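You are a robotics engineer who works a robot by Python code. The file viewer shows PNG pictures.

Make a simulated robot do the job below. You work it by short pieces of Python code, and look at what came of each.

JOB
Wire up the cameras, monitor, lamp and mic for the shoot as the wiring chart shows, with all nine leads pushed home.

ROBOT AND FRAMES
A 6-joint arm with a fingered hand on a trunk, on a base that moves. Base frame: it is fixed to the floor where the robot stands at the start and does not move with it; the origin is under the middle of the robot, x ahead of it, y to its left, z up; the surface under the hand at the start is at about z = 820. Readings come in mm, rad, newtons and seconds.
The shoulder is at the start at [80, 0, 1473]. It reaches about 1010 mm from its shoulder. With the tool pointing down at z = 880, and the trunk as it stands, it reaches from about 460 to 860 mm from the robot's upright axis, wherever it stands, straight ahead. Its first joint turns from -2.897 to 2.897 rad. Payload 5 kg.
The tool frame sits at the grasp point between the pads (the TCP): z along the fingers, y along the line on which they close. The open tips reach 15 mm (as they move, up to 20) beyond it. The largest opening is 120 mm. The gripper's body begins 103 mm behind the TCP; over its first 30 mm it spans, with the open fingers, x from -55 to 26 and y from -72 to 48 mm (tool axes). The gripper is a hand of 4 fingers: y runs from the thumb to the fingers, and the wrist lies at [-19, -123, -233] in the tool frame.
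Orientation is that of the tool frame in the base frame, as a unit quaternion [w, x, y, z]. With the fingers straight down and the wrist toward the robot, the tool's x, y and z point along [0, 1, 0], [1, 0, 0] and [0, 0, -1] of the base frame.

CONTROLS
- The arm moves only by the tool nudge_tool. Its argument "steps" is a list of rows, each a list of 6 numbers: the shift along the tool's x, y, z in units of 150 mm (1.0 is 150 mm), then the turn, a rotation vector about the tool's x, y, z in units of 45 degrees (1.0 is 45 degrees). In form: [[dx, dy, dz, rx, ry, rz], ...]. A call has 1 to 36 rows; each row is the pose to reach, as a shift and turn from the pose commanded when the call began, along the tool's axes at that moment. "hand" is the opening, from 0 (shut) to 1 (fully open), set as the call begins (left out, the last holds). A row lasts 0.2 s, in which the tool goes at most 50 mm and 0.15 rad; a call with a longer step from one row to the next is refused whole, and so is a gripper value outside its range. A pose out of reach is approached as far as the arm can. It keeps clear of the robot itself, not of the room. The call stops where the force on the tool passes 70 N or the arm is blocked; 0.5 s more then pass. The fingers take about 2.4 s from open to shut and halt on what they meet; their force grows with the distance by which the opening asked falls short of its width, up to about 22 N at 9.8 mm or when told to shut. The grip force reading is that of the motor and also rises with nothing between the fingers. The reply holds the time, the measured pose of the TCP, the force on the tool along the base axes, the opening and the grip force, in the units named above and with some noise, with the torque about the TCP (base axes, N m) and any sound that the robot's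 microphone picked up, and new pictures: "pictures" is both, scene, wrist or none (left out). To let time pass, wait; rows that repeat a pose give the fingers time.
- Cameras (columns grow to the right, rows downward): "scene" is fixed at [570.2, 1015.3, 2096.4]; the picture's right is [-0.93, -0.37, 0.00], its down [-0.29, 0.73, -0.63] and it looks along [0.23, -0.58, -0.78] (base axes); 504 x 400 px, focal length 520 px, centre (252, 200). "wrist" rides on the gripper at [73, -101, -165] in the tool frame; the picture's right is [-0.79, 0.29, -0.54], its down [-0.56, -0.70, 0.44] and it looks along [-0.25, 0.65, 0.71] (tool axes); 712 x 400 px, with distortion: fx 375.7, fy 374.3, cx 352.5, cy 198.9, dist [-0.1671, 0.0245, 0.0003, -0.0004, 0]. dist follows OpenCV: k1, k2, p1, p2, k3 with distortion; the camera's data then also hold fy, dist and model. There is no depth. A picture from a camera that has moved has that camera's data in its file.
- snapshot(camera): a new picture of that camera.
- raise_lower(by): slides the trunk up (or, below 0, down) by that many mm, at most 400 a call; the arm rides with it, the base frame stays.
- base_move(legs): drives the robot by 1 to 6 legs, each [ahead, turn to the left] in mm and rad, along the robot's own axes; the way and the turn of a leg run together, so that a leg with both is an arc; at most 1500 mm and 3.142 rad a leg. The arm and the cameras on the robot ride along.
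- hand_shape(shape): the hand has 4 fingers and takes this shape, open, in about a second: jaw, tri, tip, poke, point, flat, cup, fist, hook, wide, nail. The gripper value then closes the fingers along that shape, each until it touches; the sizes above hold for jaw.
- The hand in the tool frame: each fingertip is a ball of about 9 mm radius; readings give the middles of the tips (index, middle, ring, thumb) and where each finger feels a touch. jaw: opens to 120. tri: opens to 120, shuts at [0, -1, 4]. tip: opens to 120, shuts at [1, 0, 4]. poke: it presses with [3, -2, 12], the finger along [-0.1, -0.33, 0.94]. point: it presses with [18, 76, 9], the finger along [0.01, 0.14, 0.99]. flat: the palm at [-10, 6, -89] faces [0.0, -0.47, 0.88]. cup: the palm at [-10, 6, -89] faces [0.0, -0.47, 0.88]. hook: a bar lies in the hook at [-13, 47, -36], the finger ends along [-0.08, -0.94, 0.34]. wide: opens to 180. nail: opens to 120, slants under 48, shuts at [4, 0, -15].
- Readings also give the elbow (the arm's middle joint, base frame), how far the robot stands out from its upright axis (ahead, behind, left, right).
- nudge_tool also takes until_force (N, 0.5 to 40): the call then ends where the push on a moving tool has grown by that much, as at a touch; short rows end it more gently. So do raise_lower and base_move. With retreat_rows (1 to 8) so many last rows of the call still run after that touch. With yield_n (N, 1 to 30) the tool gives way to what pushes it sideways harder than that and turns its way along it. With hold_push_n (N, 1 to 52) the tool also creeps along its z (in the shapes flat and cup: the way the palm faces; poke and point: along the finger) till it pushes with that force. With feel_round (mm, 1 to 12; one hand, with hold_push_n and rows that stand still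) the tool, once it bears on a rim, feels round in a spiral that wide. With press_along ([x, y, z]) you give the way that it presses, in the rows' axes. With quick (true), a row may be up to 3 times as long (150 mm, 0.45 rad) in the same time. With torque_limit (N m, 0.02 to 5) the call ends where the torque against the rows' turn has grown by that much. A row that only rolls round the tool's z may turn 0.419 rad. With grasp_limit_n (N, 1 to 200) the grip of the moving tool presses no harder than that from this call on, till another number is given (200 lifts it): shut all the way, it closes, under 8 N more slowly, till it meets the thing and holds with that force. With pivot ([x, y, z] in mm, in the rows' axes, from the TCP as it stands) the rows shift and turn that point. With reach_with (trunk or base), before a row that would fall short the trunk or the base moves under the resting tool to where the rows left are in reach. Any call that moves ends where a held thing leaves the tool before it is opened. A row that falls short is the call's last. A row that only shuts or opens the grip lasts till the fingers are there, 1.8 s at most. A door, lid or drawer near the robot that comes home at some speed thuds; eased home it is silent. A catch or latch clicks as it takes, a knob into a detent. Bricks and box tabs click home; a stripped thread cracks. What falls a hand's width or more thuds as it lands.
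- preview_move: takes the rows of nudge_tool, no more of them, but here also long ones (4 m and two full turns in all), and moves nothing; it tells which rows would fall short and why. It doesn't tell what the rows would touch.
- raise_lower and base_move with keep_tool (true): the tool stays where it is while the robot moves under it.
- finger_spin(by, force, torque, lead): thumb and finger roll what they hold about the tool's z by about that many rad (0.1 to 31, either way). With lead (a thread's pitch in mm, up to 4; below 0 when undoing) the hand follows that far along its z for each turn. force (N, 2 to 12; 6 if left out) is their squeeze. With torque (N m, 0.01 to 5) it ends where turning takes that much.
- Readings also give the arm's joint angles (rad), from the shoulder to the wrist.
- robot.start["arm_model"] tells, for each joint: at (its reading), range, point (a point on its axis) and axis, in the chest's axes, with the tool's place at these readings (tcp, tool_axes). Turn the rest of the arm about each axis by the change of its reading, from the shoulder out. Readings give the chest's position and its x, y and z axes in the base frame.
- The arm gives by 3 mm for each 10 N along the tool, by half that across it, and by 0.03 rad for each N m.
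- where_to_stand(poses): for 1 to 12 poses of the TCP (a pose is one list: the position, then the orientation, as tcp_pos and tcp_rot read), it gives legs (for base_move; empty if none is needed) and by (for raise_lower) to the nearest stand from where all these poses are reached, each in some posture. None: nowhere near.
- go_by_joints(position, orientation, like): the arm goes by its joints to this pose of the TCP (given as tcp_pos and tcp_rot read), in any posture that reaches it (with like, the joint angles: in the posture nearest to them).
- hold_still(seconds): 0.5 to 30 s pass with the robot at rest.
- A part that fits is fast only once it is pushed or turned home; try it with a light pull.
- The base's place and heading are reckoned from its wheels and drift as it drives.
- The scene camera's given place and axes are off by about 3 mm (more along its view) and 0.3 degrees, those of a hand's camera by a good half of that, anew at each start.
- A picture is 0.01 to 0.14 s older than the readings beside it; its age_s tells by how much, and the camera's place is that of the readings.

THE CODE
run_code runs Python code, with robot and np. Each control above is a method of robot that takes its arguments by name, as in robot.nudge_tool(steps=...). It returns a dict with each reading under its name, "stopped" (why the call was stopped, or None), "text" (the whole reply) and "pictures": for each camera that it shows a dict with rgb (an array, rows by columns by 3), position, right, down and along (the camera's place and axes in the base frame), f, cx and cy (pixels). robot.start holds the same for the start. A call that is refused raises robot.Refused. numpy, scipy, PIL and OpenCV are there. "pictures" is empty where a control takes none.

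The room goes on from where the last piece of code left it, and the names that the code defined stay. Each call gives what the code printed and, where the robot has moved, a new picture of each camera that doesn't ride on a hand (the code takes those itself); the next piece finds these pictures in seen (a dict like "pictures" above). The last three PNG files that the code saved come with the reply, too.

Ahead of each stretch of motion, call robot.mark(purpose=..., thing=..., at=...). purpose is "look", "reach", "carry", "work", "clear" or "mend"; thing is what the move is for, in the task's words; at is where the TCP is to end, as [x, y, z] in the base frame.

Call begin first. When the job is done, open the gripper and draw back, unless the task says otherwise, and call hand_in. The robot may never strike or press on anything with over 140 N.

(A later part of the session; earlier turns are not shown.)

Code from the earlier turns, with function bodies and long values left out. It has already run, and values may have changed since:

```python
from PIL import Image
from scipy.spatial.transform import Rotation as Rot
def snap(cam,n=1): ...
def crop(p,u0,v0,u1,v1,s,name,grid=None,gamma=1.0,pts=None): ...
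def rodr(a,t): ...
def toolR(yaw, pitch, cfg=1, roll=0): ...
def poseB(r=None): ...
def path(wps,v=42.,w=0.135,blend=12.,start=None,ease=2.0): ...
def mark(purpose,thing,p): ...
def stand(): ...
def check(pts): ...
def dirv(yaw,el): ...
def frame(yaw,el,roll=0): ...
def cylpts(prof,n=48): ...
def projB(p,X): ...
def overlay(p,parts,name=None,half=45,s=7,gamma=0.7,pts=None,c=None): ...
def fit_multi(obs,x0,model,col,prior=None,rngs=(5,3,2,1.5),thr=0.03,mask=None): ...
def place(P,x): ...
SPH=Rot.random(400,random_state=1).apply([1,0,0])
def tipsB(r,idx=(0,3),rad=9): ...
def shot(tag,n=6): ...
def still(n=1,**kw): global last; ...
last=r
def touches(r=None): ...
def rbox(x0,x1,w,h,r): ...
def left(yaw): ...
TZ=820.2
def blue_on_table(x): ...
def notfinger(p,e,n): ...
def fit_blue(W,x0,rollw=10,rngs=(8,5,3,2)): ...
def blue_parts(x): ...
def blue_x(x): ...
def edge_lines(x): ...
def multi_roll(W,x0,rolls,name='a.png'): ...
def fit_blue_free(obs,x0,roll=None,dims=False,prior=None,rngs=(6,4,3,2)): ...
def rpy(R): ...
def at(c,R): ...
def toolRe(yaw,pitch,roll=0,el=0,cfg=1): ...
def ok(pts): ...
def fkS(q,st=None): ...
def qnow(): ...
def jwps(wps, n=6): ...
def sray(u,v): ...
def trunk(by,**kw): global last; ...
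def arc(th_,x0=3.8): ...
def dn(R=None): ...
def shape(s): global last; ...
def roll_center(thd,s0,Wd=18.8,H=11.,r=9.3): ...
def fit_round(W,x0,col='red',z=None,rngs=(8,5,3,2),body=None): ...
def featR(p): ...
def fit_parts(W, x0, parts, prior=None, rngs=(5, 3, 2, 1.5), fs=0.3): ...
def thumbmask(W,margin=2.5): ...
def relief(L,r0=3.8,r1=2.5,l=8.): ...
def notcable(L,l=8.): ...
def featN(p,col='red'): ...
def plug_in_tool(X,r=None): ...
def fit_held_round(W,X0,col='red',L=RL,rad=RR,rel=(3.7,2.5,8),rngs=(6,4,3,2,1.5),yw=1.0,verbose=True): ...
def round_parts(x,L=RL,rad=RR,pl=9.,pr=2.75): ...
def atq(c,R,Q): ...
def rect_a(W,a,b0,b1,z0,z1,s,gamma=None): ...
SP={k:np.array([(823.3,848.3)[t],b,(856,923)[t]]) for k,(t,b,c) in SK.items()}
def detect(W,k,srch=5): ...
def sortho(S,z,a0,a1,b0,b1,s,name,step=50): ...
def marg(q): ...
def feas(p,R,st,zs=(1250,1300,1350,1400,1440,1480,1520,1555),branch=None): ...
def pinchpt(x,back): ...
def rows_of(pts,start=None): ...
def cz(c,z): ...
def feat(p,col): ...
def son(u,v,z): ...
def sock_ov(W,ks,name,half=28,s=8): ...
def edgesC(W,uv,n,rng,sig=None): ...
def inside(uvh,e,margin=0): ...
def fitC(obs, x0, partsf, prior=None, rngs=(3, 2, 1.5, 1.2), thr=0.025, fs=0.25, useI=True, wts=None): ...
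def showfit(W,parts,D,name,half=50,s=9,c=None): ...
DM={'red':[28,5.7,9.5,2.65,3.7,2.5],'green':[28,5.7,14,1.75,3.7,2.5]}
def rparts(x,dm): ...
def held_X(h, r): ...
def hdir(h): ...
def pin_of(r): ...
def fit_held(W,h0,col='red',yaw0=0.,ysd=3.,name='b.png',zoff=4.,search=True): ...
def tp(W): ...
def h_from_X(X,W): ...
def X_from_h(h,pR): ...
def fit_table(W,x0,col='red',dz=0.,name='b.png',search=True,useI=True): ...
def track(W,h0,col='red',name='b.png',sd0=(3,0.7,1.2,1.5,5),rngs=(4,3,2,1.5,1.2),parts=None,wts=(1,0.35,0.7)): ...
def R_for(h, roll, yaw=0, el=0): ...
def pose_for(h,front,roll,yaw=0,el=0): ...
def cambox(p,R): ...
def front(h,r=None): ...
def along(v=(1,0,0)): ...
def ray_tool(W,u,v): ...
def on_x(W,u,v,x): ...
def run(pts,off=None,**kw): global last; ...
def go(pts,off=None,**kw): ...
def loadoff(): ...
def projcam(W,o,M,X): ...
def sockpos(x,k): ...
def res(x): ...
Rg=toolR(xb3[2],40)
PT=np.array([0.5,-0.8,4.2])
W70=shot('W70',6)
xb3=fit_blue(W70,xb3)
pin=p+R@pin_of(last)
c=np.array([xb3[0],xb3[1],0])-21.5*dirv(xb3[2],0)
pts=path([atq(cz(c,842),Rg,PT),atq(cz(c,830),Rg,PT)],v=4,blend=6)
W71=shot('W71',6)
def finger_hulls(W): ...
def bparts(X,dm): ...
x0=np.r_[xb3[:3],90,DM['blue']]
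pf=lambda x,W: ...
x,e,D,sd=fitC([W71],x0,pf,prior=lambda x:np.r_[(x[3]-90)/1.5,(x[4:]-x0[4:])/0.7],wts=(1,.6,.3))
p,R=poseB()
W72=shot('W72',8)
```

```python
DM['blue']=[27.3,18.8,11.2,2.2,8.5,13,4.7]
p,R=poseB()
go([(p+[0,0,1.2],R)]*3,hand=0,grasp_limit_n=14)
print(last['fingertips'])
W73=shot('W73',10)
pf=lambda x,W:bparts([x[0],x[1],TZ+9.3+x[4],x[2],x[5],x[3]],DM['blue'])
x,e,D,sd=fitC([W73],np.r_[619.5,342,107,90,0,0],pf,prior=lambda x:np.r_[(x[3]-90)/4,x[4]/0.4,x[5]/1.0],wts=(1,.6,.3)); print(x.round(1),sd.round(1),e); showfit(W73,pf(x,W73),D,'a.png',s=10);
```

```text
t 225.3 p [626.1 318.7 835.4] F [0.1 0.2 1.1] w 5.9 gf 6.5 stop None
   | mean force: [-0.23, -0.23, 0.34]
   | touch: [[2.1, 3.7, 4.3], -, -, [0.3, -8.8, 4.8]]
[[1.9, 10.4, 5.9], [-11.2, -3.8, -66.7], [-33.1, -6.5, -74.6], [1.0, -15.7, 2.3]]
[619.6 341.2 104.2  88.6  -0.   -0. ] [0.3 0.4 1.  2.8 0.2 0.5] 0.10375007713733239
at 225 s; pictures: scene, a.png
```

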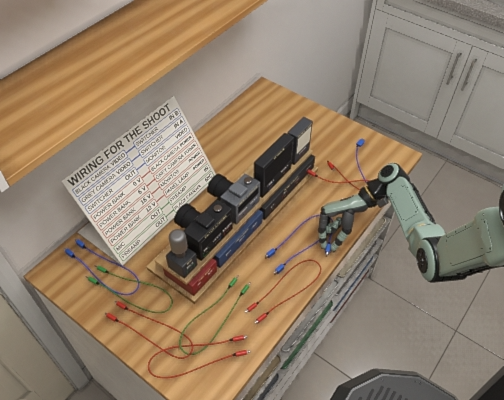

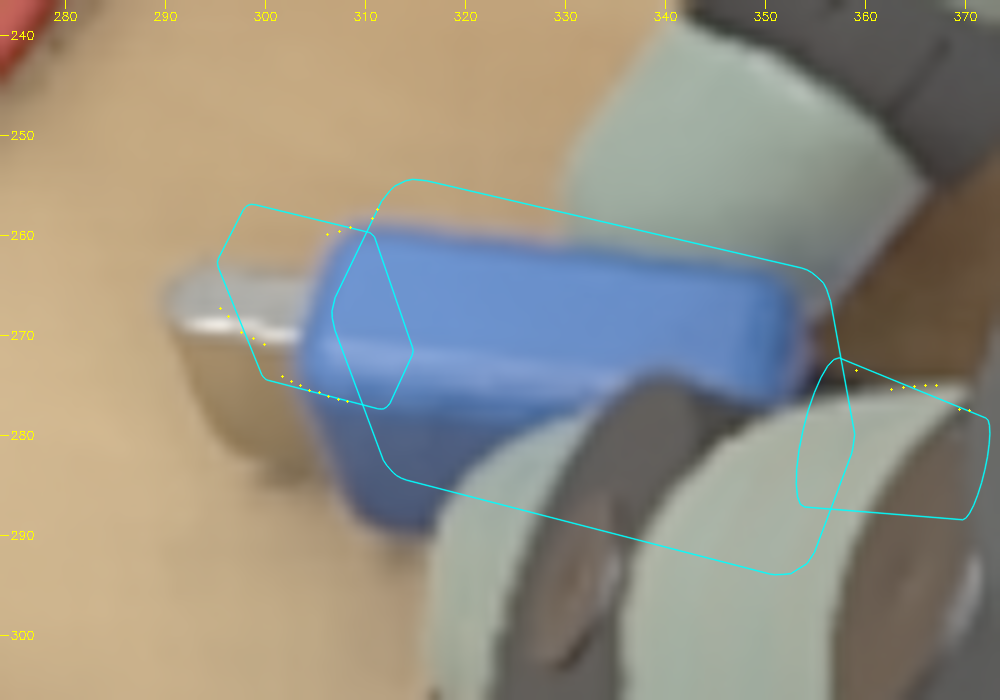

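```python
xx=fit_blue(W73,(617,342,113,90))
x,e,D,sd=fitC([W73],np.r_[xx,0,0],pf,prior=lambda x:np.r_[(x[3]-90)/4,x[4]/0.4,x[5]/1.0],wts=(1,.6,.3),useI=False); print(x.round(1),sd.round(1),e); showfit(W73,pf(x,W73),D,'a.png',s=10);
Xb=np.array([x[0],x[1],TZ+9.3+x[4],x[2],x[5],x[3]])
def T_from_X(X,W):
    p,R=tp(W); return R.T@(np.array(X[:3])-p),R.T@frame(X[3],X[4],X[5])
f0,M0=T_from_X(Xb,W73); print(f0.round(1),M0.round(3),(M0.T@(pin_of(last)-f0)).round(1),[(M0.T@(np.array(last['fingertips'][i])-f0)).round(1) for i in(0,3)])
```

```text
[615.858 341.844 113.327  90.415] 0.21 59
[615.5 341.3 112.2  89.   -0.   -0.1] [0.1 0.2 0.5 0.8 0.2 0.6] 0.11634065956815642
[15.  -3.7 20.4] [[ 0.76   0.645  0.086]
 [-0.097 -0.019  0.995]
 [ 0.643 -0.764  0.048]] [-21.    3.7  -0.1] [array([-20.7,   2.3,  12.2]), array([-21.1,   5. , -14. ])]
at 225 s; pictures: a.png
```

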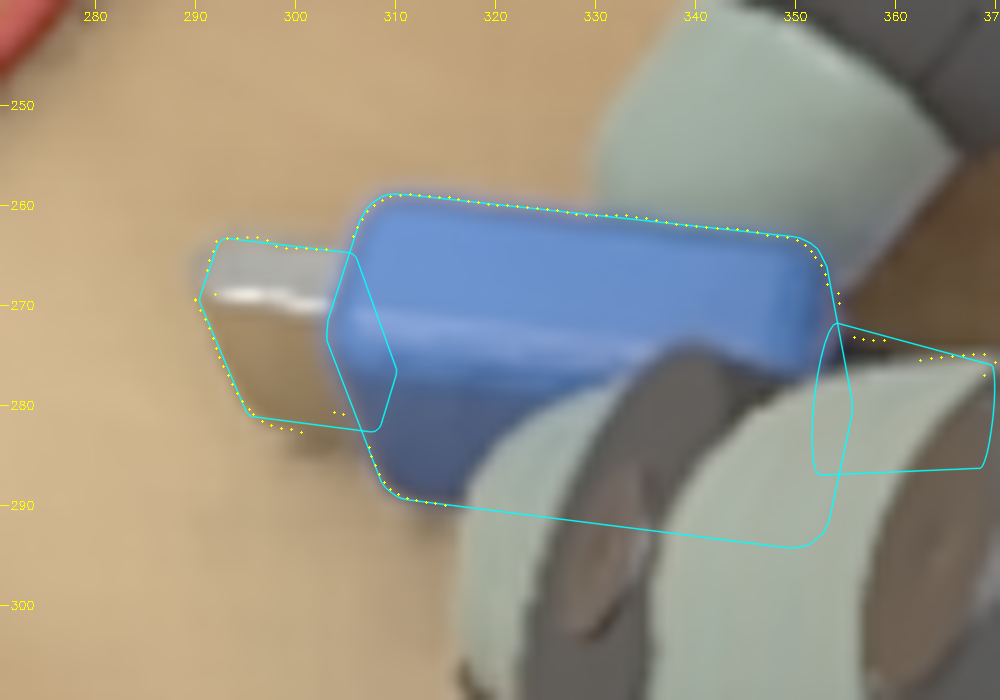

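```python
def trackB(W,f0,M0,name='b.png',sdp=(2.5,2.0,0.7),sdr=(4,3,6),rngs=(5,4,3,2,1.5,1.2),quiet=False):
    # small change of the plug's seat; priors in the plug frame (length,width,thickness) about the pinch
    p,R=tp(W); q=M0.T@(pin_of(W['r'])-f0)
    def seat(x):
        M=M0@Rot.from_rotvec(np.radians(x[3:])).as_matrix(); return f0+M0@(q+x[:3])-M@q,M
    L,w,hh,r,tl,tw,th=DM['blue']; P=[rbox(-L,0,w,hh,r),rbox(0,tl,tw,th,0.6),cylpts([(-L,4.3),(-L-9,2.9)],24)]
    def pf(x,W):
        f,M=seat(x); return [p+(f+k@M.T)@R.T for k in P]
    prior=lambda x:x/np.r_[sdp,sdr]*1.5
    x0,_,_=fit_multi([W],np.zeros(6),lambda x:pf(x,W)[0],'blue',prior=prior,rngs=(8,5,3,2),thr=0.04,mask=notfinger)
    x,e,D,sd=fitC([W],x0,pf,prior,rngs=(2.5,2,1.5,1.2),wts=(1,.6,.2),useI=False); f,M=seat(x)
    Mb=R@M; yaw=np.degrees(np.arctan2(Mb[1,0],Mb[0,0])); el=np.degrees(np.arcsin(Mb[2,0])); A=frame(yaw,el).T@Mb; roll=np.degrees(np.arctan2(A[2,1],A[1,1]))
    if not quiet: print('change',x.round(1),'sd',sd.round(1),'res',round(e,2),'| pinch in plug',(M.T@(pin_of(W['r'])-f)).round(1),'| bench',(p+R@f).round(1),np.round([yaw,el,roll],1))
    showfit(W,pf(x,W),D,name,s=9); return f,M
mark('carry','blue lead plug to monitor video',SP['MON_VID']-[24,0,0])
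p,R=poseB()
go([(p+[0,0,z],R) for z in(5,12,19,24,25)],hand=0,grasp_limit_n=16)
print(last['fingertips'])
W74=shot('W74',10); f1,M1=trackB(W74,f0,M0)
```

```text
t 226.4 p [626.5 319.9 859.9] F [ 0.5 -0.3 -1.1] w 5.6 gf 7.0 stop None
   | touch: [[2.1, 2.5, 5.0], -, -, [1.4, -8.7, 4.3]]
[[3.0, 9.7, 4.8], [-10.4, -2.9, -69.2], [-33.2, -4.6, -77.5], [1.0, -15.7, 2.3]]
change [ 0.4 -0.3 -0.1  0.5 -0.1  0.3] sd [0.2 0.5 0.3 0.9 0.5 0.8] res 0.1 | pinch in plug [-21.3   4.8  -0.3] | bench [615.7 342.8 853.7] [112.   -0.   89.5]
at 226 s; pictures: scene, b.png
```

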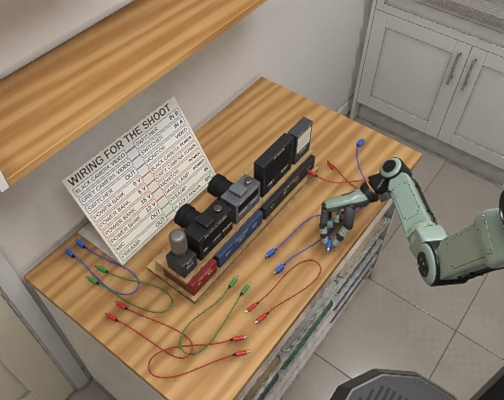

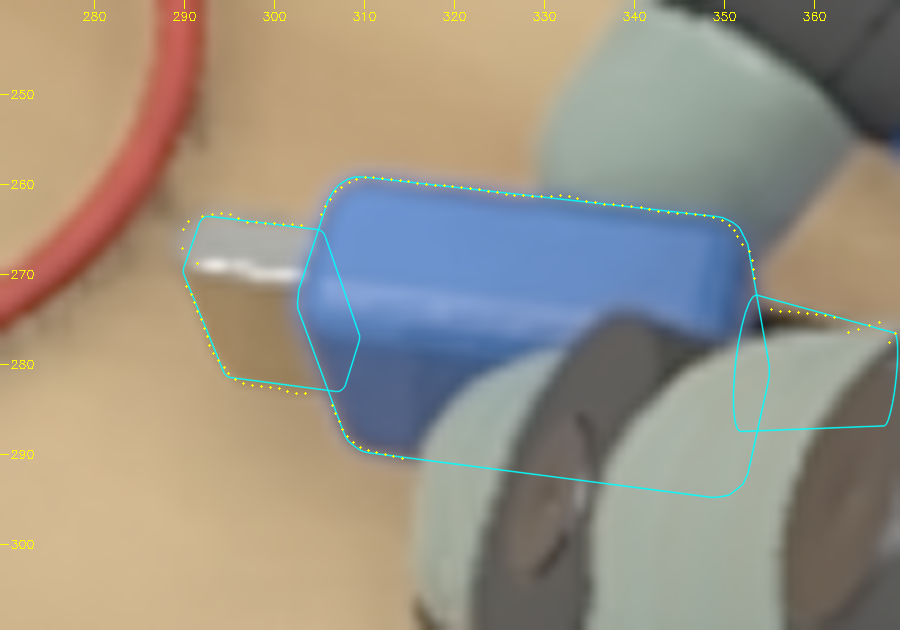

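```python
def poseT(f,M,front,yaw,el,roll):
    R=frame(yaw,el,roll)@M.T; return np.array(front,float)-R@f,R
for yaw in(-70,-62,-50):
    p,R=at([725,-8,830],toolR(yaw,18)); print(yaw,feas(p,R,stand(),branch=-1))
wps=[poseT(f1,M1,[560,400,880],115,0,90),poseT(f1,M1,[495,445,900],118,0,90)]
pts1=path(wps,v=26,blend=16); q=check(pts1)
wps2=[poseT(f1,M1,[600,420,945],80,0,115),poseT(f1,M1,[710,345,950],35,0,150),poseT(f1,M1,SP['MON_VID']-[45,0,-3],0,0,180)]
pts2=path(wps+wps2,v=28,w=0.12,blend=16); q=check(pts2); print(q[::3].round(2))
p,R=poseT(f1,M1,SP['MON_VID'],0,0,180); print(R.round(2),cambox(p,R),[ (p+R@np.array(t)).round(1) for t in last['fingertips']])
```

```text
-70 (np.float64(0.2711950793467568), 1300, array([ 0.593,  0.895,  0.653, -0.686, -1.736,  2.298]))
-62 (np.float64(0.29188896045390955), 1350, array([ 0.593,  0.826,  0.642, -0.699, -1.585,  2.241]))
-50 (np.float64(0.46824906021731016), 1350, array([ 0.603,  0.687,  0.908, -0.706, -1.539,  1.992]))
n 8 qmin [ 0.84 -0.1   1.24  0.88 -1.92 -0.84] qmax [ 0.86  0.24  1.78  0.9  -1.7  -0.75] nan 0 maxstep 0.1
n 29 qmin [ 0.69 -0.1   1.13  0.55 -1.9  -0.84] qmax [ 0.86  0.38  1.94  0.9  -1.59  1.58] nan 0 maxstep 0.14
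[[ 0.85  0.24  1.24  0.88 -1.7  -0.84]
 [ 0.84  0.05  1.56  0.89 -1.82 -0.76]
 [ 0.86 -0.1   1.79  0.89 -1.9  -0.7 ]
 [ 0.79 -0.08  1.88  0.78 -1.81 -0.3 ]
 [ 0.7  -0.02  1.94  0.62 -1.79  0.12]
 [ 0.69  0.08  1.83  0.57 -1.82  0.46]
 [ 0.7   0.19  1.69  0.55 -1.85  0.78]
 [ 0.71  0.28  1.53  0.57 -1.85  1.1 ]
 [ 0.74  0.34  1.32  0.72 -1.74  1.34]
 [ 0.76  0.38  1.14  0.86 -1.61  1.56]]
[[ 0.76 -0.1   0.64]
 [-0.64  0.01  0.77]
 [-0.08 -1.   -0.05]] (array([ 764.,   94., 1020.]), array([ 796.,  132., 1059.])) [array([827.5, 298.9, 912. ]), array([771.2, 250.6, 929.7]), array([748.7, 258.9, 933.6]), array([826.8, 298. , 937.6])]
at 226 s; pictures: none, as the robot has not moved
```

```python
go(pts1)
S=snap('scene',8); sortho(S,TZ+4,540,900,-200,700,1.7,'a.png')
W75=shot('W75',8); f1,M1=trackB(W75,f1,M1)
```

```text
t 228.5 p [508.9 421.9 906.7] F [-0.1 -0.  -0.8] w 3.5 gf 7.2 stop None
   | touch: [[2.1, 4.4, 5.3], -, -, [2.1, -8.0, 4.2]]
change [ 0.6  0.6 -0.   3.1 -5.8  1.3] sd [0.3 0.4 0.2 1.4 0.9 1.4] res 0.16 | pinch in plug [-20.9   3.5   0.2] | bench [496.9 444.9 901.5] [112.2   1.1  93. ]
at 229 s; pictures: scene, a.png, b.png
```

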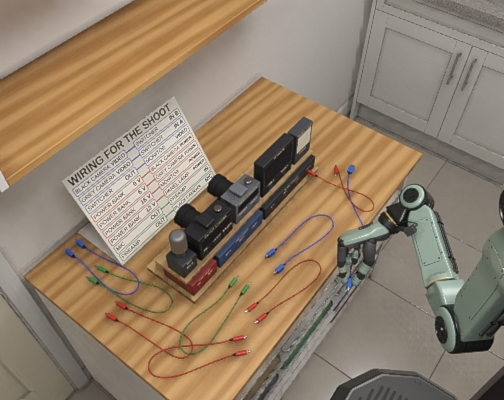

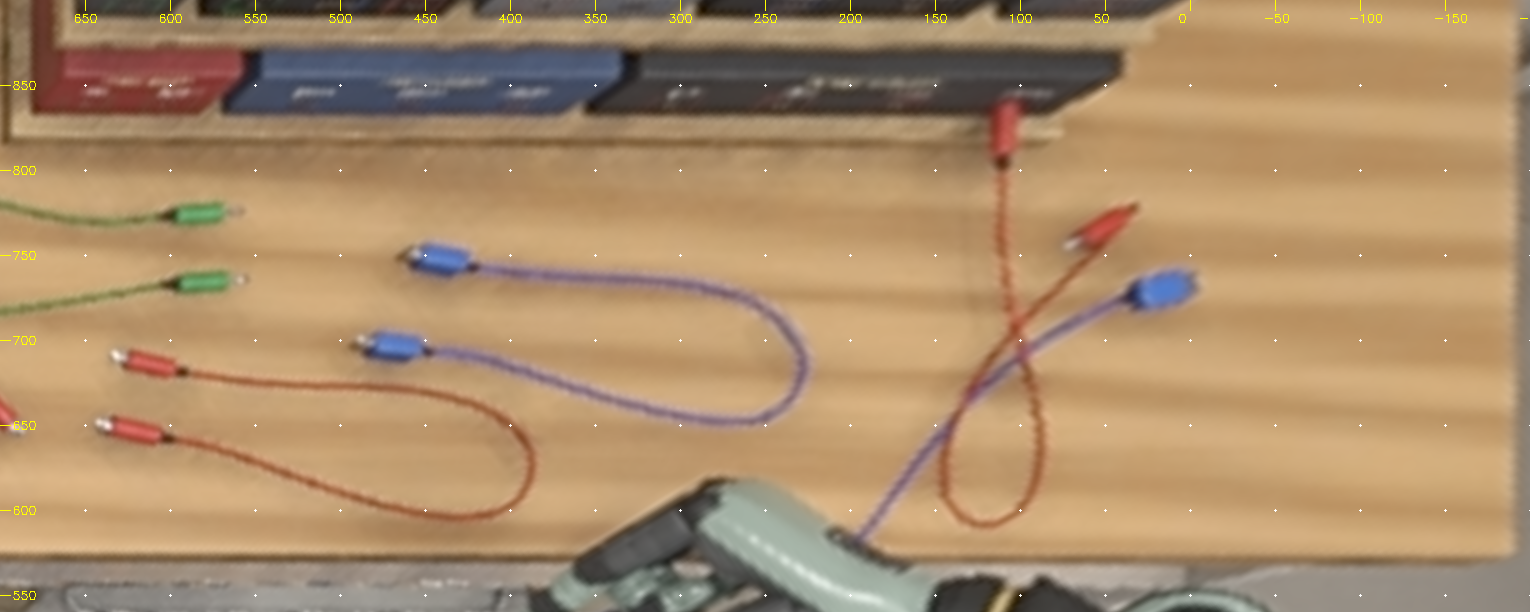

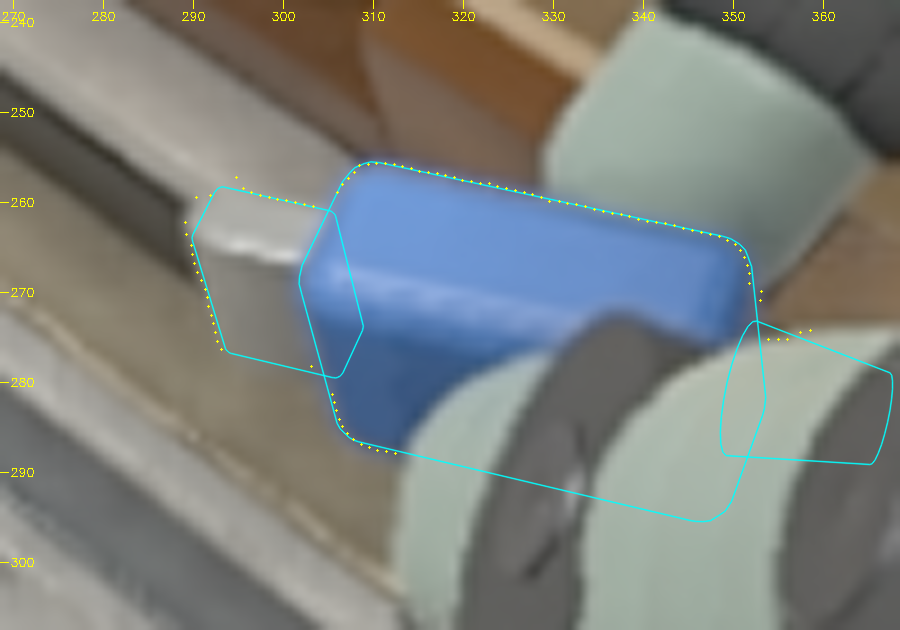

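```python
wps2=[poseT(f1,M1,[600,420,950],80,0,115),poseT(f1,M1,[710,345,955],35,0,150),poseT(f1,M1,SP['MON_VID']-[35,0,-2],0,0,180)]
pts=path(wps2,v=28,w=0.12,blend=16)
go(pts)
W76=shot('W76',10); f1,M1=trackB(W76,f1,M1); crop(W76,0,0,712,400,2,'a.png',grid=50,gamma=0.7); print(last['fingertips'])
```

```text
t 233.6 p [786.  298.  923.9] F [-1.  -0.8 -0.4] w 5.1 gf 7.4 stop None
   | touch: [[1.9, 3.1, 4.7], -, -, [2.2, -7.8, 3.8]]
change [-0.2 -0.5 -0.1 13.4  6.7 -0.6] sd [0.3 0.5 0.3 4.1 1.6 1.8] res 0.19 | pinch in plug [-21.7   4.    0.1] | bench [811.2 304.2 929.3] [   0.1    6.5 -166.1]
[[1.7, 10.2, 4.7], [-10.4, -2.9, -69.2], [-33.2, -4.6, -77.5], [1.6, -15.7, 3.5]]
at 234 s; pictures: scene, b.png, a.png
```

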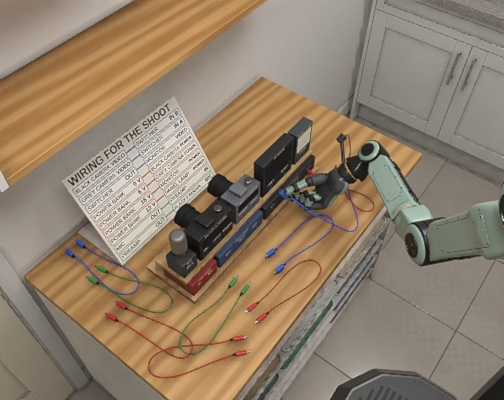

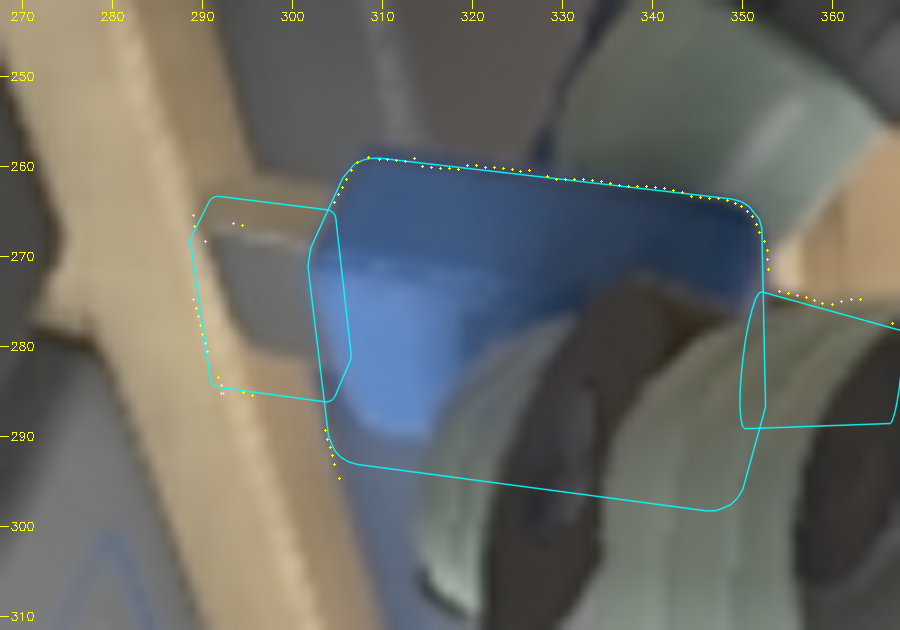

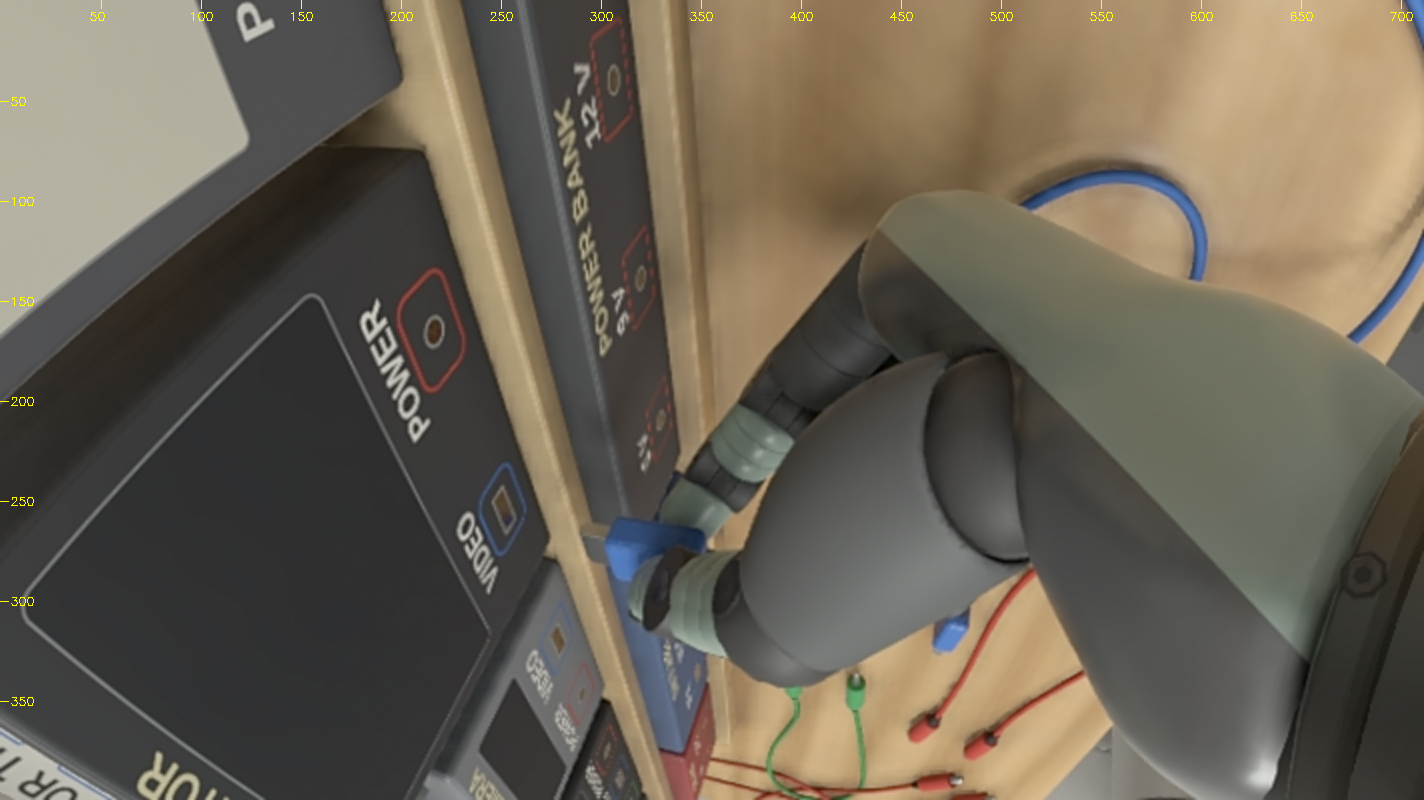

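```python
def trackB(W,f0,M0,name='b.png',sdp=(2.5,2.0,0.7),sdr=(3,3,5),init=True,x0=None,quiet=False,rngs=(2.5,2,1.5,1.2)):
    p,R=tp(W); q=M0.T@(pin_of(W['r'])-f0)
    def seat(x):
        M=M0@Rot.from_rotvec(np.radians(x[3:])).as_matrix(); return f0+M0@(q+x[:3])-M@q,M
    L,w,hh,r,tl,tw,th=DM['blue']; P=[rbox(-L,0,w,hh,r),rbox(0,tl,tw,th,0.6),cylpts([(-L,4.3),(-L-9,2.9)],24)]
    def pf(x,W):
        f,M=seat(x); return [p+(f+k@M.T)@R.T for k in P]
    prior=lambda x:x/np.r_[sdp,sdr]*1.5
    starts=[np.zeros(6)]+[np.r_[d,0,0,0,a,0] for d in(-2,0,2) for a in(-6,0,6) if d or a] if x0 is None else [np.array(x0,float)]
    if init and x0 is None:
        try: starts.append(fit_multi([W],np.zeros(6),lambda x:pf(x,W)[0],'blue',prior=prior,rngs=(8,5,3,2),thr=0.04,mask=notfinger)[0])
        except Exception: pass
    best=None
    for s_ in starts:
        try: x,e,D,sd=fitC([W],s_,pf,prior,rngs=rngs,wts=(1,.6,.1),useI=False)
        except Exception: continue
        sc=sum(d[7].sum() for d in D)/(e+0.15)/(1+0.02*(prior(x)**2).sum())
        if best is None or sc>best[0]: best=(sc,x,e,D,sd)
    _,x,e,D,sd=best; f,M=seat(x)
    Mb=R@M; yaw=np.degrees(np.arctan2(Mb[1,0],Mb[0,0])); el=np.degrees(np.arcsin(Mb[2,0])); A=frame(yaw,el).T@Mb; roll=np.degrees(np.arctan2(A[2,1],A[1,1]))
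    if not quiet: print('change',x.round(1),'sd',sd.round(1),'res',round(e,2),'| pinch in plug',(M.T@(pin_of(W['r'])-f)).round(1),'| bench',(p+R@f).round(1),np.round([yaw,el,roll],1))
    showfit(W,pf(x,W),D,name,s=9); return f,M
f1,M1=trackB(W76,f0,M0)
for k in('MON_VID','MON_PWR','GC_VID','9V','12V'):
    d=detect(W76,k); print(k,None if d is None else (d['d'].round(1),round(d['score'],2)))
im=rect_a(W76,SP['MON_VID'][0],283,323,908,940,20,gamma=0.6); Image.fromarray(im).save('a.png')
```

```text
change [ 0.8 -0.5 -0.1  3.7 -2.2  0.8] sd [0.2 0.5 0.3 1.3 0.7 0.9] res 0.11 | pinch in plug [-21.6   4.3  -0.1] | bench [811.2 304.9 927. ] [   1.2    3.3 -179.5]
MON_VID (array([ 0. , -0.5,  0.8]), np.float64(0.81))
MON_PWR (array([ 0. , -0.6,  0.8]), np.float64(0.81))
GC_VID (array([0. , 0.1, 0.7]), np.float64(0.79))
9V (array([ 0. , -0.3,  0.4]), np.float64(0.62))
12V None
at 234 s; pictures: b.png, a.png
```

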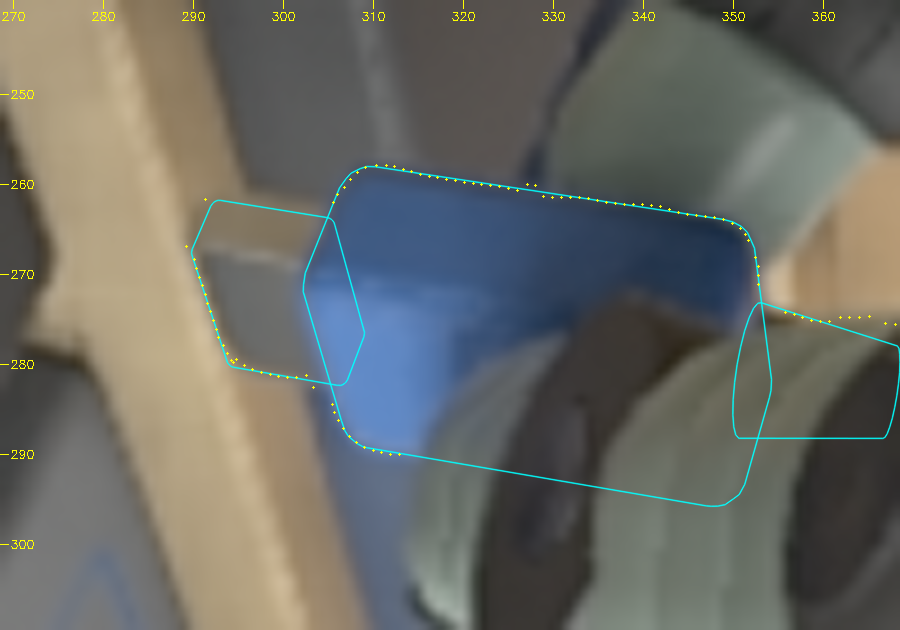

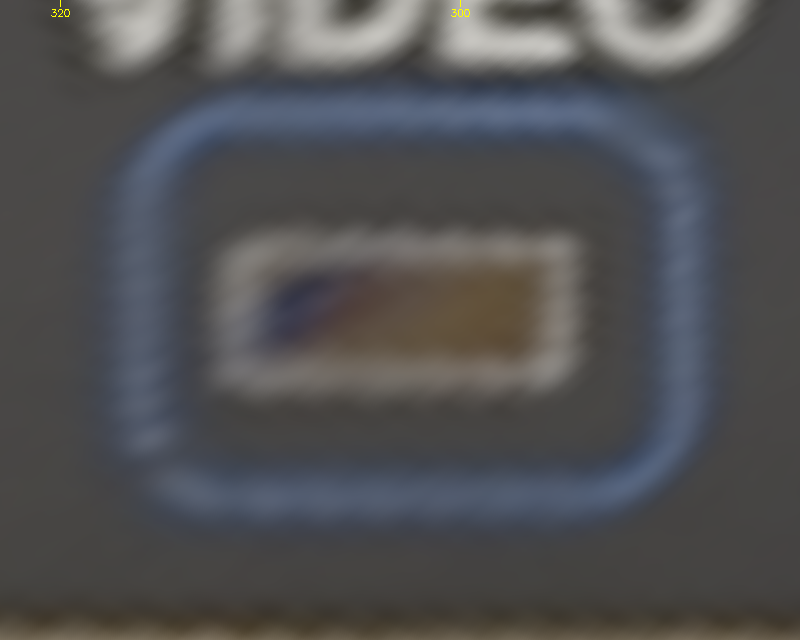

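```python
def rel_go(W,wps,off=None,v=12,w=0.1,blend=10,**kw):
    # targets given in the frame of picture W (its own pose estimate): turn them into steps from the reading
    p,R=poseB(); pw,Rw=tp(W); out=[(p+(q-pw),Q@Rw.T@R) for q,Q in wps]
    return go(path(out,v=v,w=w,blend=blend),off=off,**kw)
sk=SP['MON_VID']+[0,-0.5,0.8]
rel_go(W76,[poseT(f1,M1,sk-[8.5+3.5,0,0],0,0,180)])
W77=shot('W77',10); f1,M1=trackB(W77,f1,M1)
for k in('MON_VID','MON_PWR','GC_VID'):
    d=detect(W77,k); print(k,None if d is None else (d['d'].round(1),round(d['score'],2)))
print(SP['MON_VID']); crop(W77,250,220,370,320,9,'a.png',grid=10,gamma=0.6,pts=projB(W77,SP['MON_VID'][None]));
```

```text
t 234.7 p [811.  296.5 920. ] F [-0.9  1.  -0.1] w 5.7 gf 7.1 stop None
   | touch: [[2.2, 4.8, 5.5], -, -, [0.9, -7.9, 3.7]]
change [-0.4  0.1  0.1 -4.   3.6 -1.2] sd [0.2 0.5 0.3 1.1 0.7 1. ] res 0.13 | pinch in plug [-21.3   3.7   0.3] | bench [836.1 303.1 922.6] [  0.9   3.6 176. ]
MON_VID (array([ 0. ,  0.2, -1.5]), np.float64(0.4))
MON_PWR (array([ 0. , -0.3, -1.4]), np.float64(0.78))
GC_VID (array([ 0. ,  0.8, -1.2]), np.float64(0.8))
[848.392 303.216 923.728]
at 235 s; pictures: scene, b.png, a.png
```

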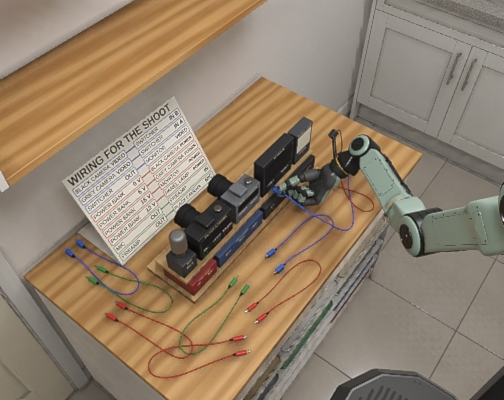

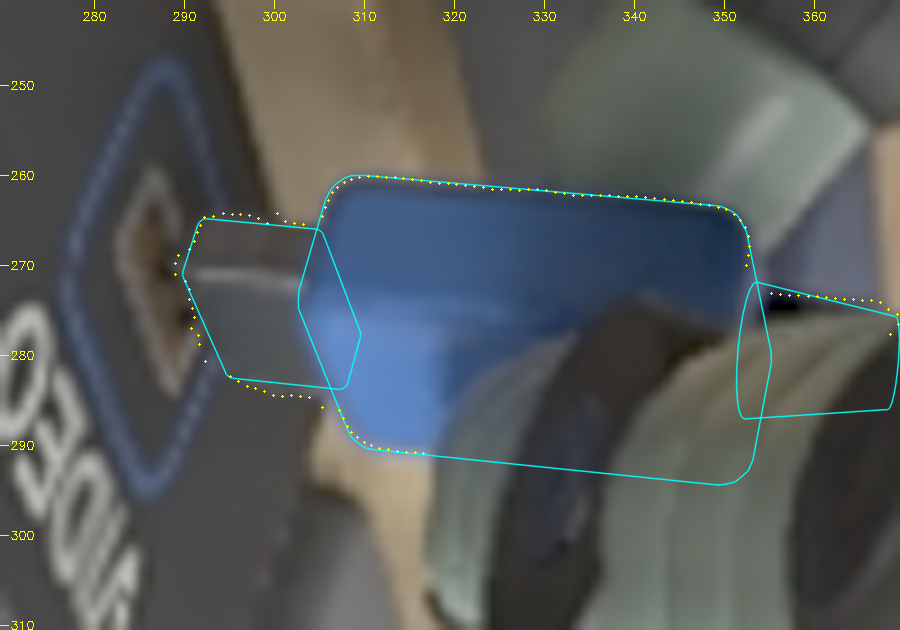

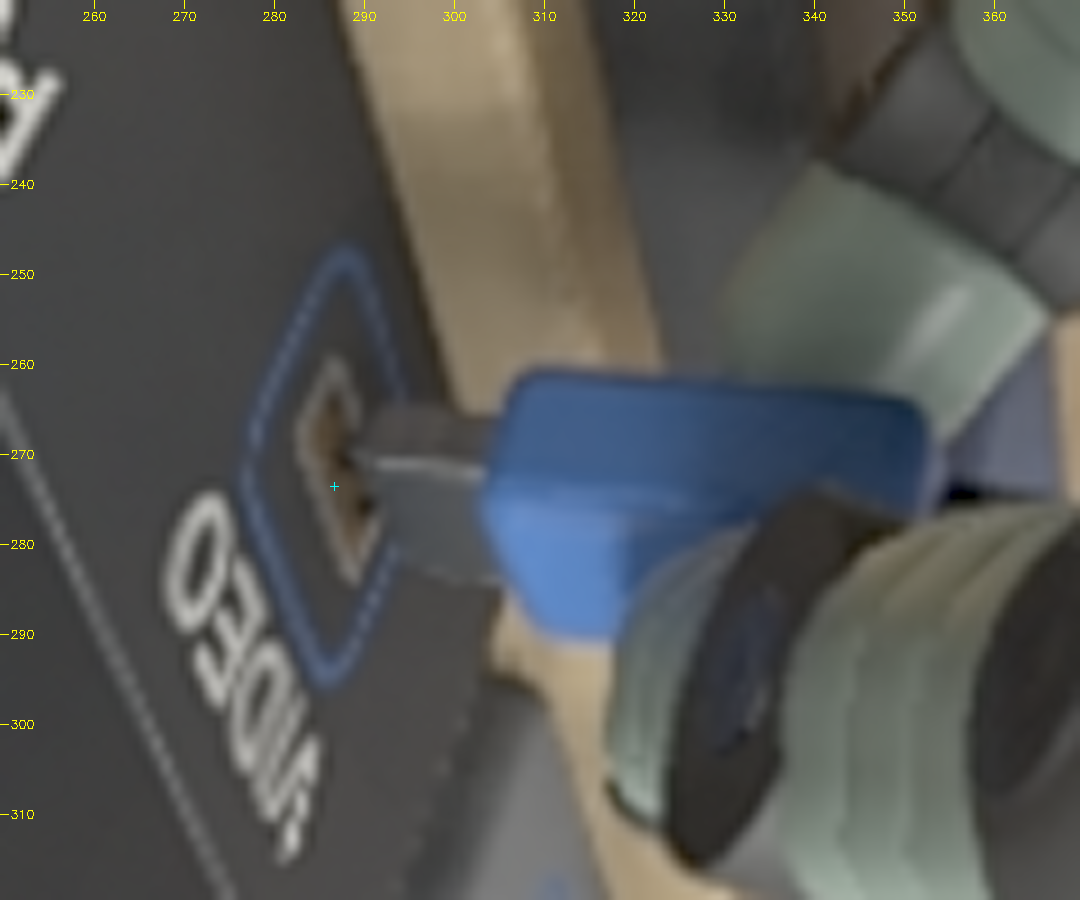

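```python
mark('work','blue lead plug into monitor video',poseT(f1,M1,SP['MON_VID'],0,0,180)[0])
p,R=poseB(); R2=rodr(np.array([1.,0,0]),np.radians(1.5))@R; dp=R@f1-R2@f1
pts=[(p+dp+[s,0.2,-0.7],R2) for s in(1,3,5,7,9,11,13)]
go(pts,until_force=5)
W78=shot('W78',10); f2,M2=trackB(W78,f1,M1); print(last['fingertips'])
```

```text
t 236.6 p [817.5 297.3 919.1] F [-2.6 -1.1 -3.1] w 2.8 gf 16.3 stop stopped in row 7: the force on the tool changed by as much as was asked; the commanded pose now lies on the row's line, as far along as the tool got
   | touch: [[5.1, 5.3, 5.9], -, -, [2.0, -6.0, 3.0]]
   | stopped in row 7: the force on the tool changed by as much as was asked; the commanded pose now lies on the row's line, as far along as the tool got
change [ -0.1   2.9   0.2  -0.2  -0.  -10.5] sd [0.3 0.8 0.5 1.  0.7 1. ] res 0.08 | pinch in plug [-19.2   2.    1.7] | bench [841.4 304.5 921.3] [ 11.3   2.6 176.3]
[[6.7, 11.1, 6.6], [-10.4, -2.9, -69.2], [-33.2, -4.6, -77.5], [0.1, -13.1, 2.6]]
at 237 s; pictures: scene, b.png
```

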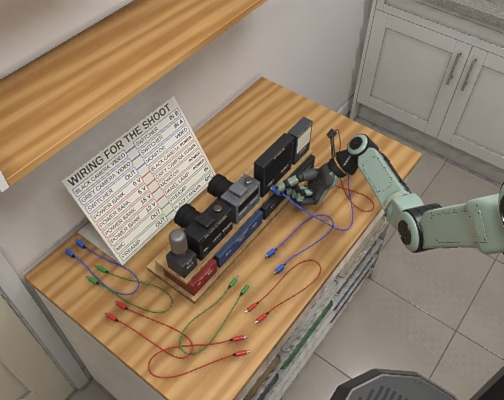

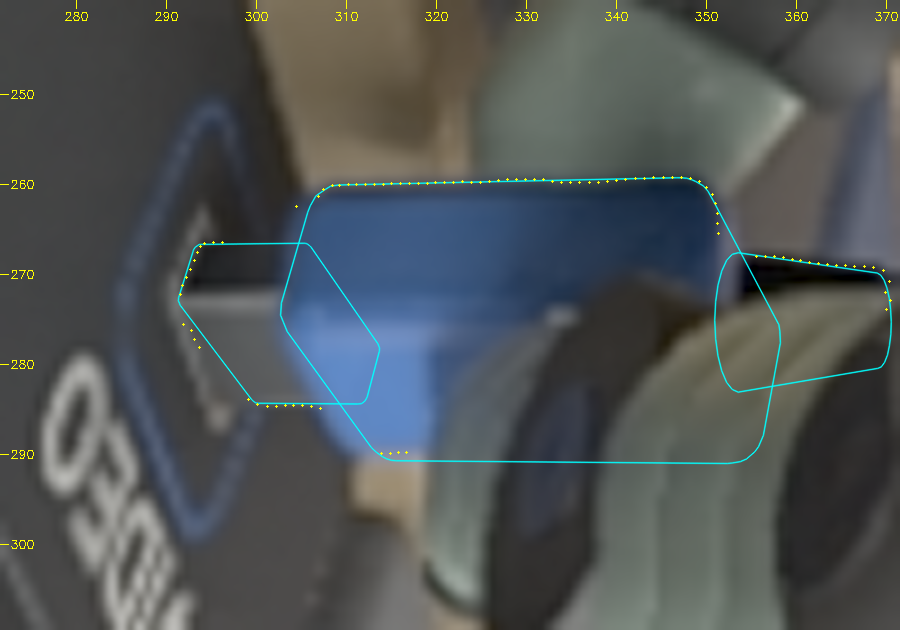

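```python
W78=shot('W78b',16)
a=crop(W77,270,245,370,310,9,None,grid=10,gamma=0.5); b=crop(W78,270,245,370,310,9,None,grid=10,gamma=0.5)
Image.fromarray(np.vstack([a,b])).save('a.png')
f2,M2=trackB(W78,f1,M1,sdr=(3,8,1.5),x0=[0,0,0,0,7,0])
for k in('MON_PWR','GC_VID'):
    d=detect(W78,k); print(k,None if d is None else (d['d'].round(1),round(d['score'],2)))
```

```text
change [ 0.9 -0.   2.1 -1.6  6.3 -1.1] sd [0.2 0.7 0.4 1.  0.8 1.1] res 0.13 | pinch in plug [-20.4   4.9  -0.3] | bench [843.1 304.3 921.5] [  2.3   9.4 175.3]
MON_PWR (array([ 0. , -1.2,  1.1]), np.float64(0.73))
GC_VID (array([ 0. , -3.3,  1.2]), np.float64(0.67))
at 237 s; pictures: a.png, b.png
```

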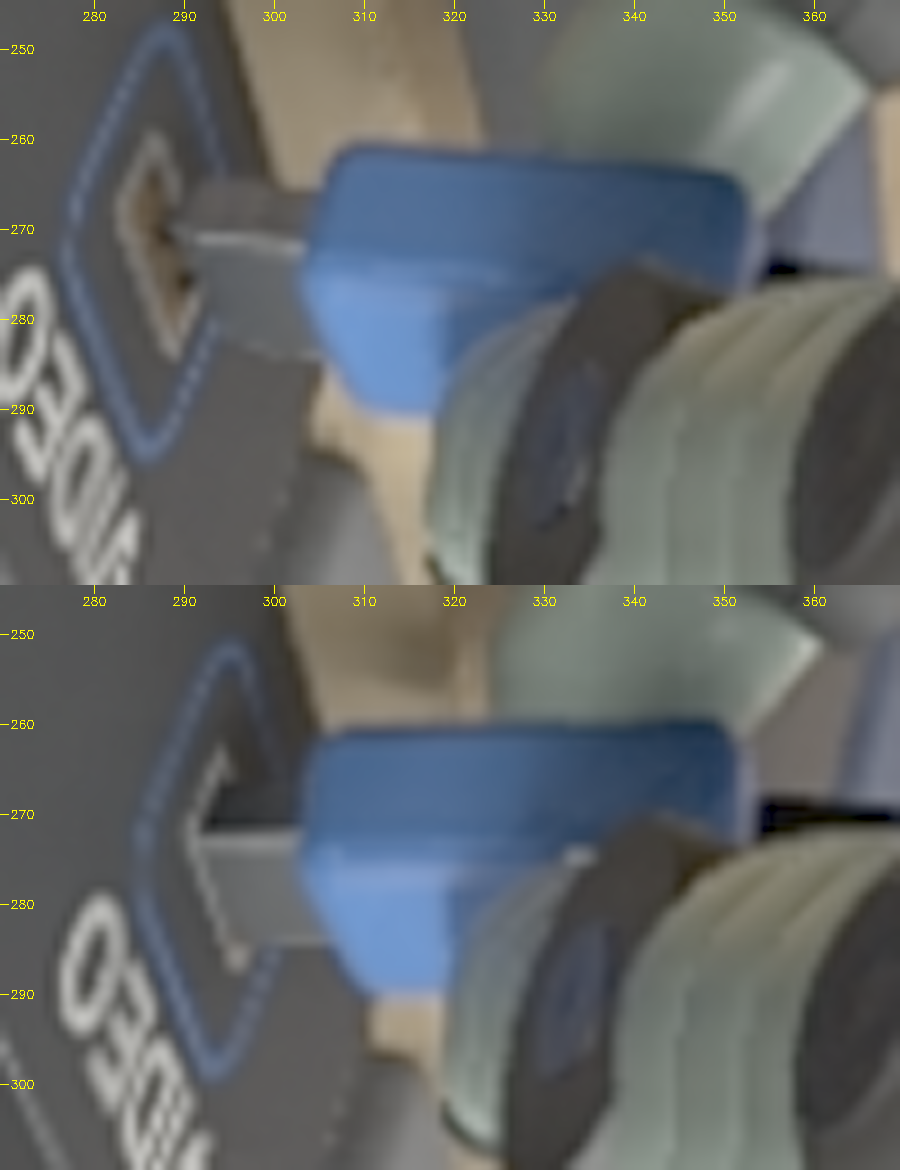

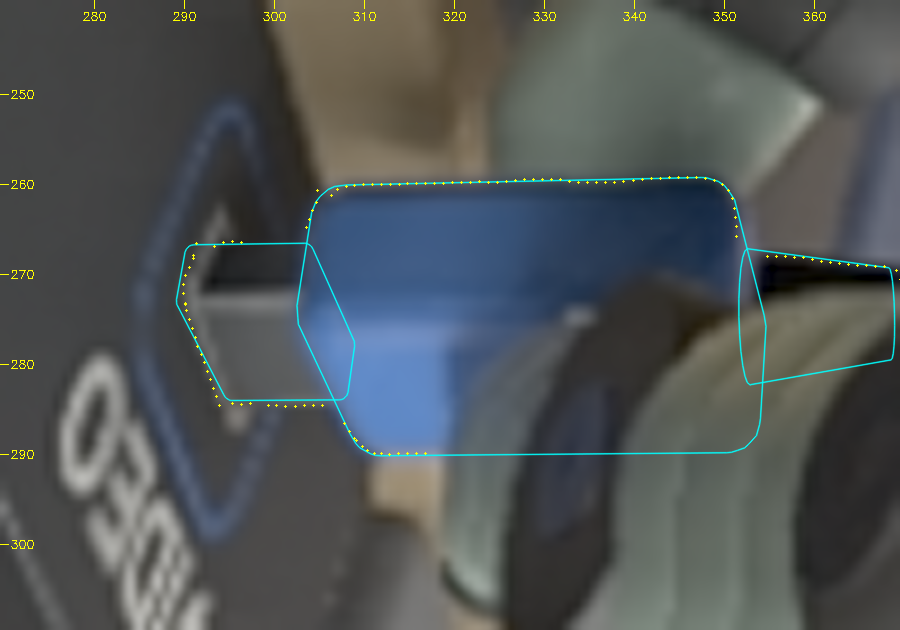

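```python
def about(P,axis,deg,shift=(0,0,0),pR=None):
    p,R=pR or poseB(); Q=rodr(np.array(axis,float),np.radians(deg)); return P+Q@(p-P)+np.array(shift,float),Q@R
p,R=poseB(); tip=p+R@(f2+8.5*M2[:,0]); print(tip)
pts=[about(tip,[0,1,0],a,(s,0,-0.5)) for a,s in((3,0),(6.5,0.3),(9,0.6),(10,1))]
go(pts)
W79=shot('W79',12); f2,M2=trackB(W79,f2,M2,sdr=(3,5,2)); print(last['fingertips'])
```

```text
[851.468 304.576 922.939]
t 237.8 p [817.6 298.2 925. ] F [-6.  -2.2 -3. ] w 2.5 gf 16.2 stop None
   | touch: [[4.5, 4.9, 6.3], -, -, [0.6, -6.1, 3.9]]
change [-0.9 -0.4  0.3 -1.4  1.2 -0.1] sd [0.3 0.9 0.6 1.3 0.6 0.7] res 0.11 | pinch in plug [-19.8   5.1  -1. ] | bench [842.3 305.6 922.9] [  2.5   0.6 174.6]
[[6.9, 10.4, 6.8], [-10.4, -2.9, -69.2], [-33.2, -4.6, -77.5], [-0.9, -12.9, 2.3]]
at 238 s; pictures: scene, b.png
```

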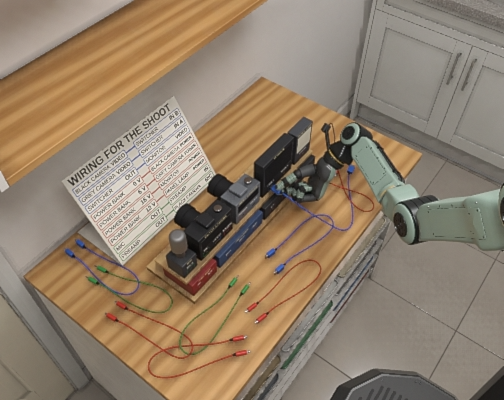

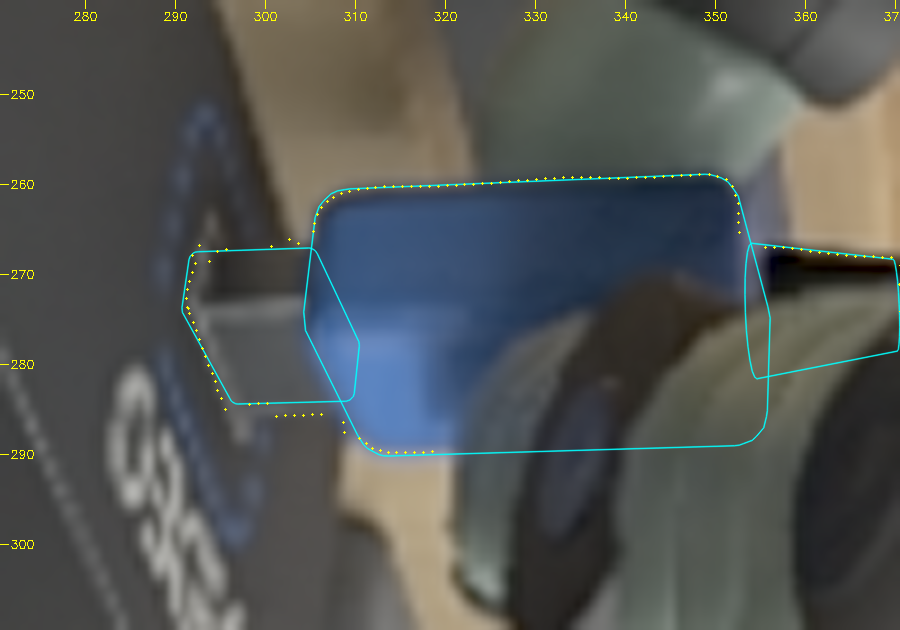

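```python
p,R=poseB()
r=still(3,hold_push_n=14,feel_round=3,press_along=along())
W80=shot('W80',12); f3,M3=trackB(W80,f2,M2,sdr=(3,5,3)); print(last['fingertips'])
```

```text
t 244.8 p [825.2 291.3 922.5] F [-3.3 -0.4 -0.5] w 2.1 gf 16.3 stop stopped in row 3: it sank and bears again, or is held from two sides; the commanded pose is now the measured one
   | mean force: [-7.66, 0.3, -1.96]
   | touch: [[1.4, 6.3, 4.6], -, -, [-2.7, -6.4, 4.1]]
   | the tool went since the first touch: [5.4, -8.3, -2.3]
   | stopped in row 3: it sank and bears again, or is held from two sides; the commanded pose is now the measured one
change [-1.9 -3.6 -0.2  0.2  1.8 -0.2] sd [0.6 1.3 0.8 1.  0.8 1.1] res 0.12 | pinch in plug [-21.1   5.5  -0.6] | bench [847.3 303.6 923.6] [  5.6   7.5 177.4]
[[2.2, 11.4, 7.2], [-10.4, -2.9, -69.2], [-33.2, -4.6, -77.5], [-5.1, -11.6, 2.6]]
at 245 s; pictures: scene, b.png
```

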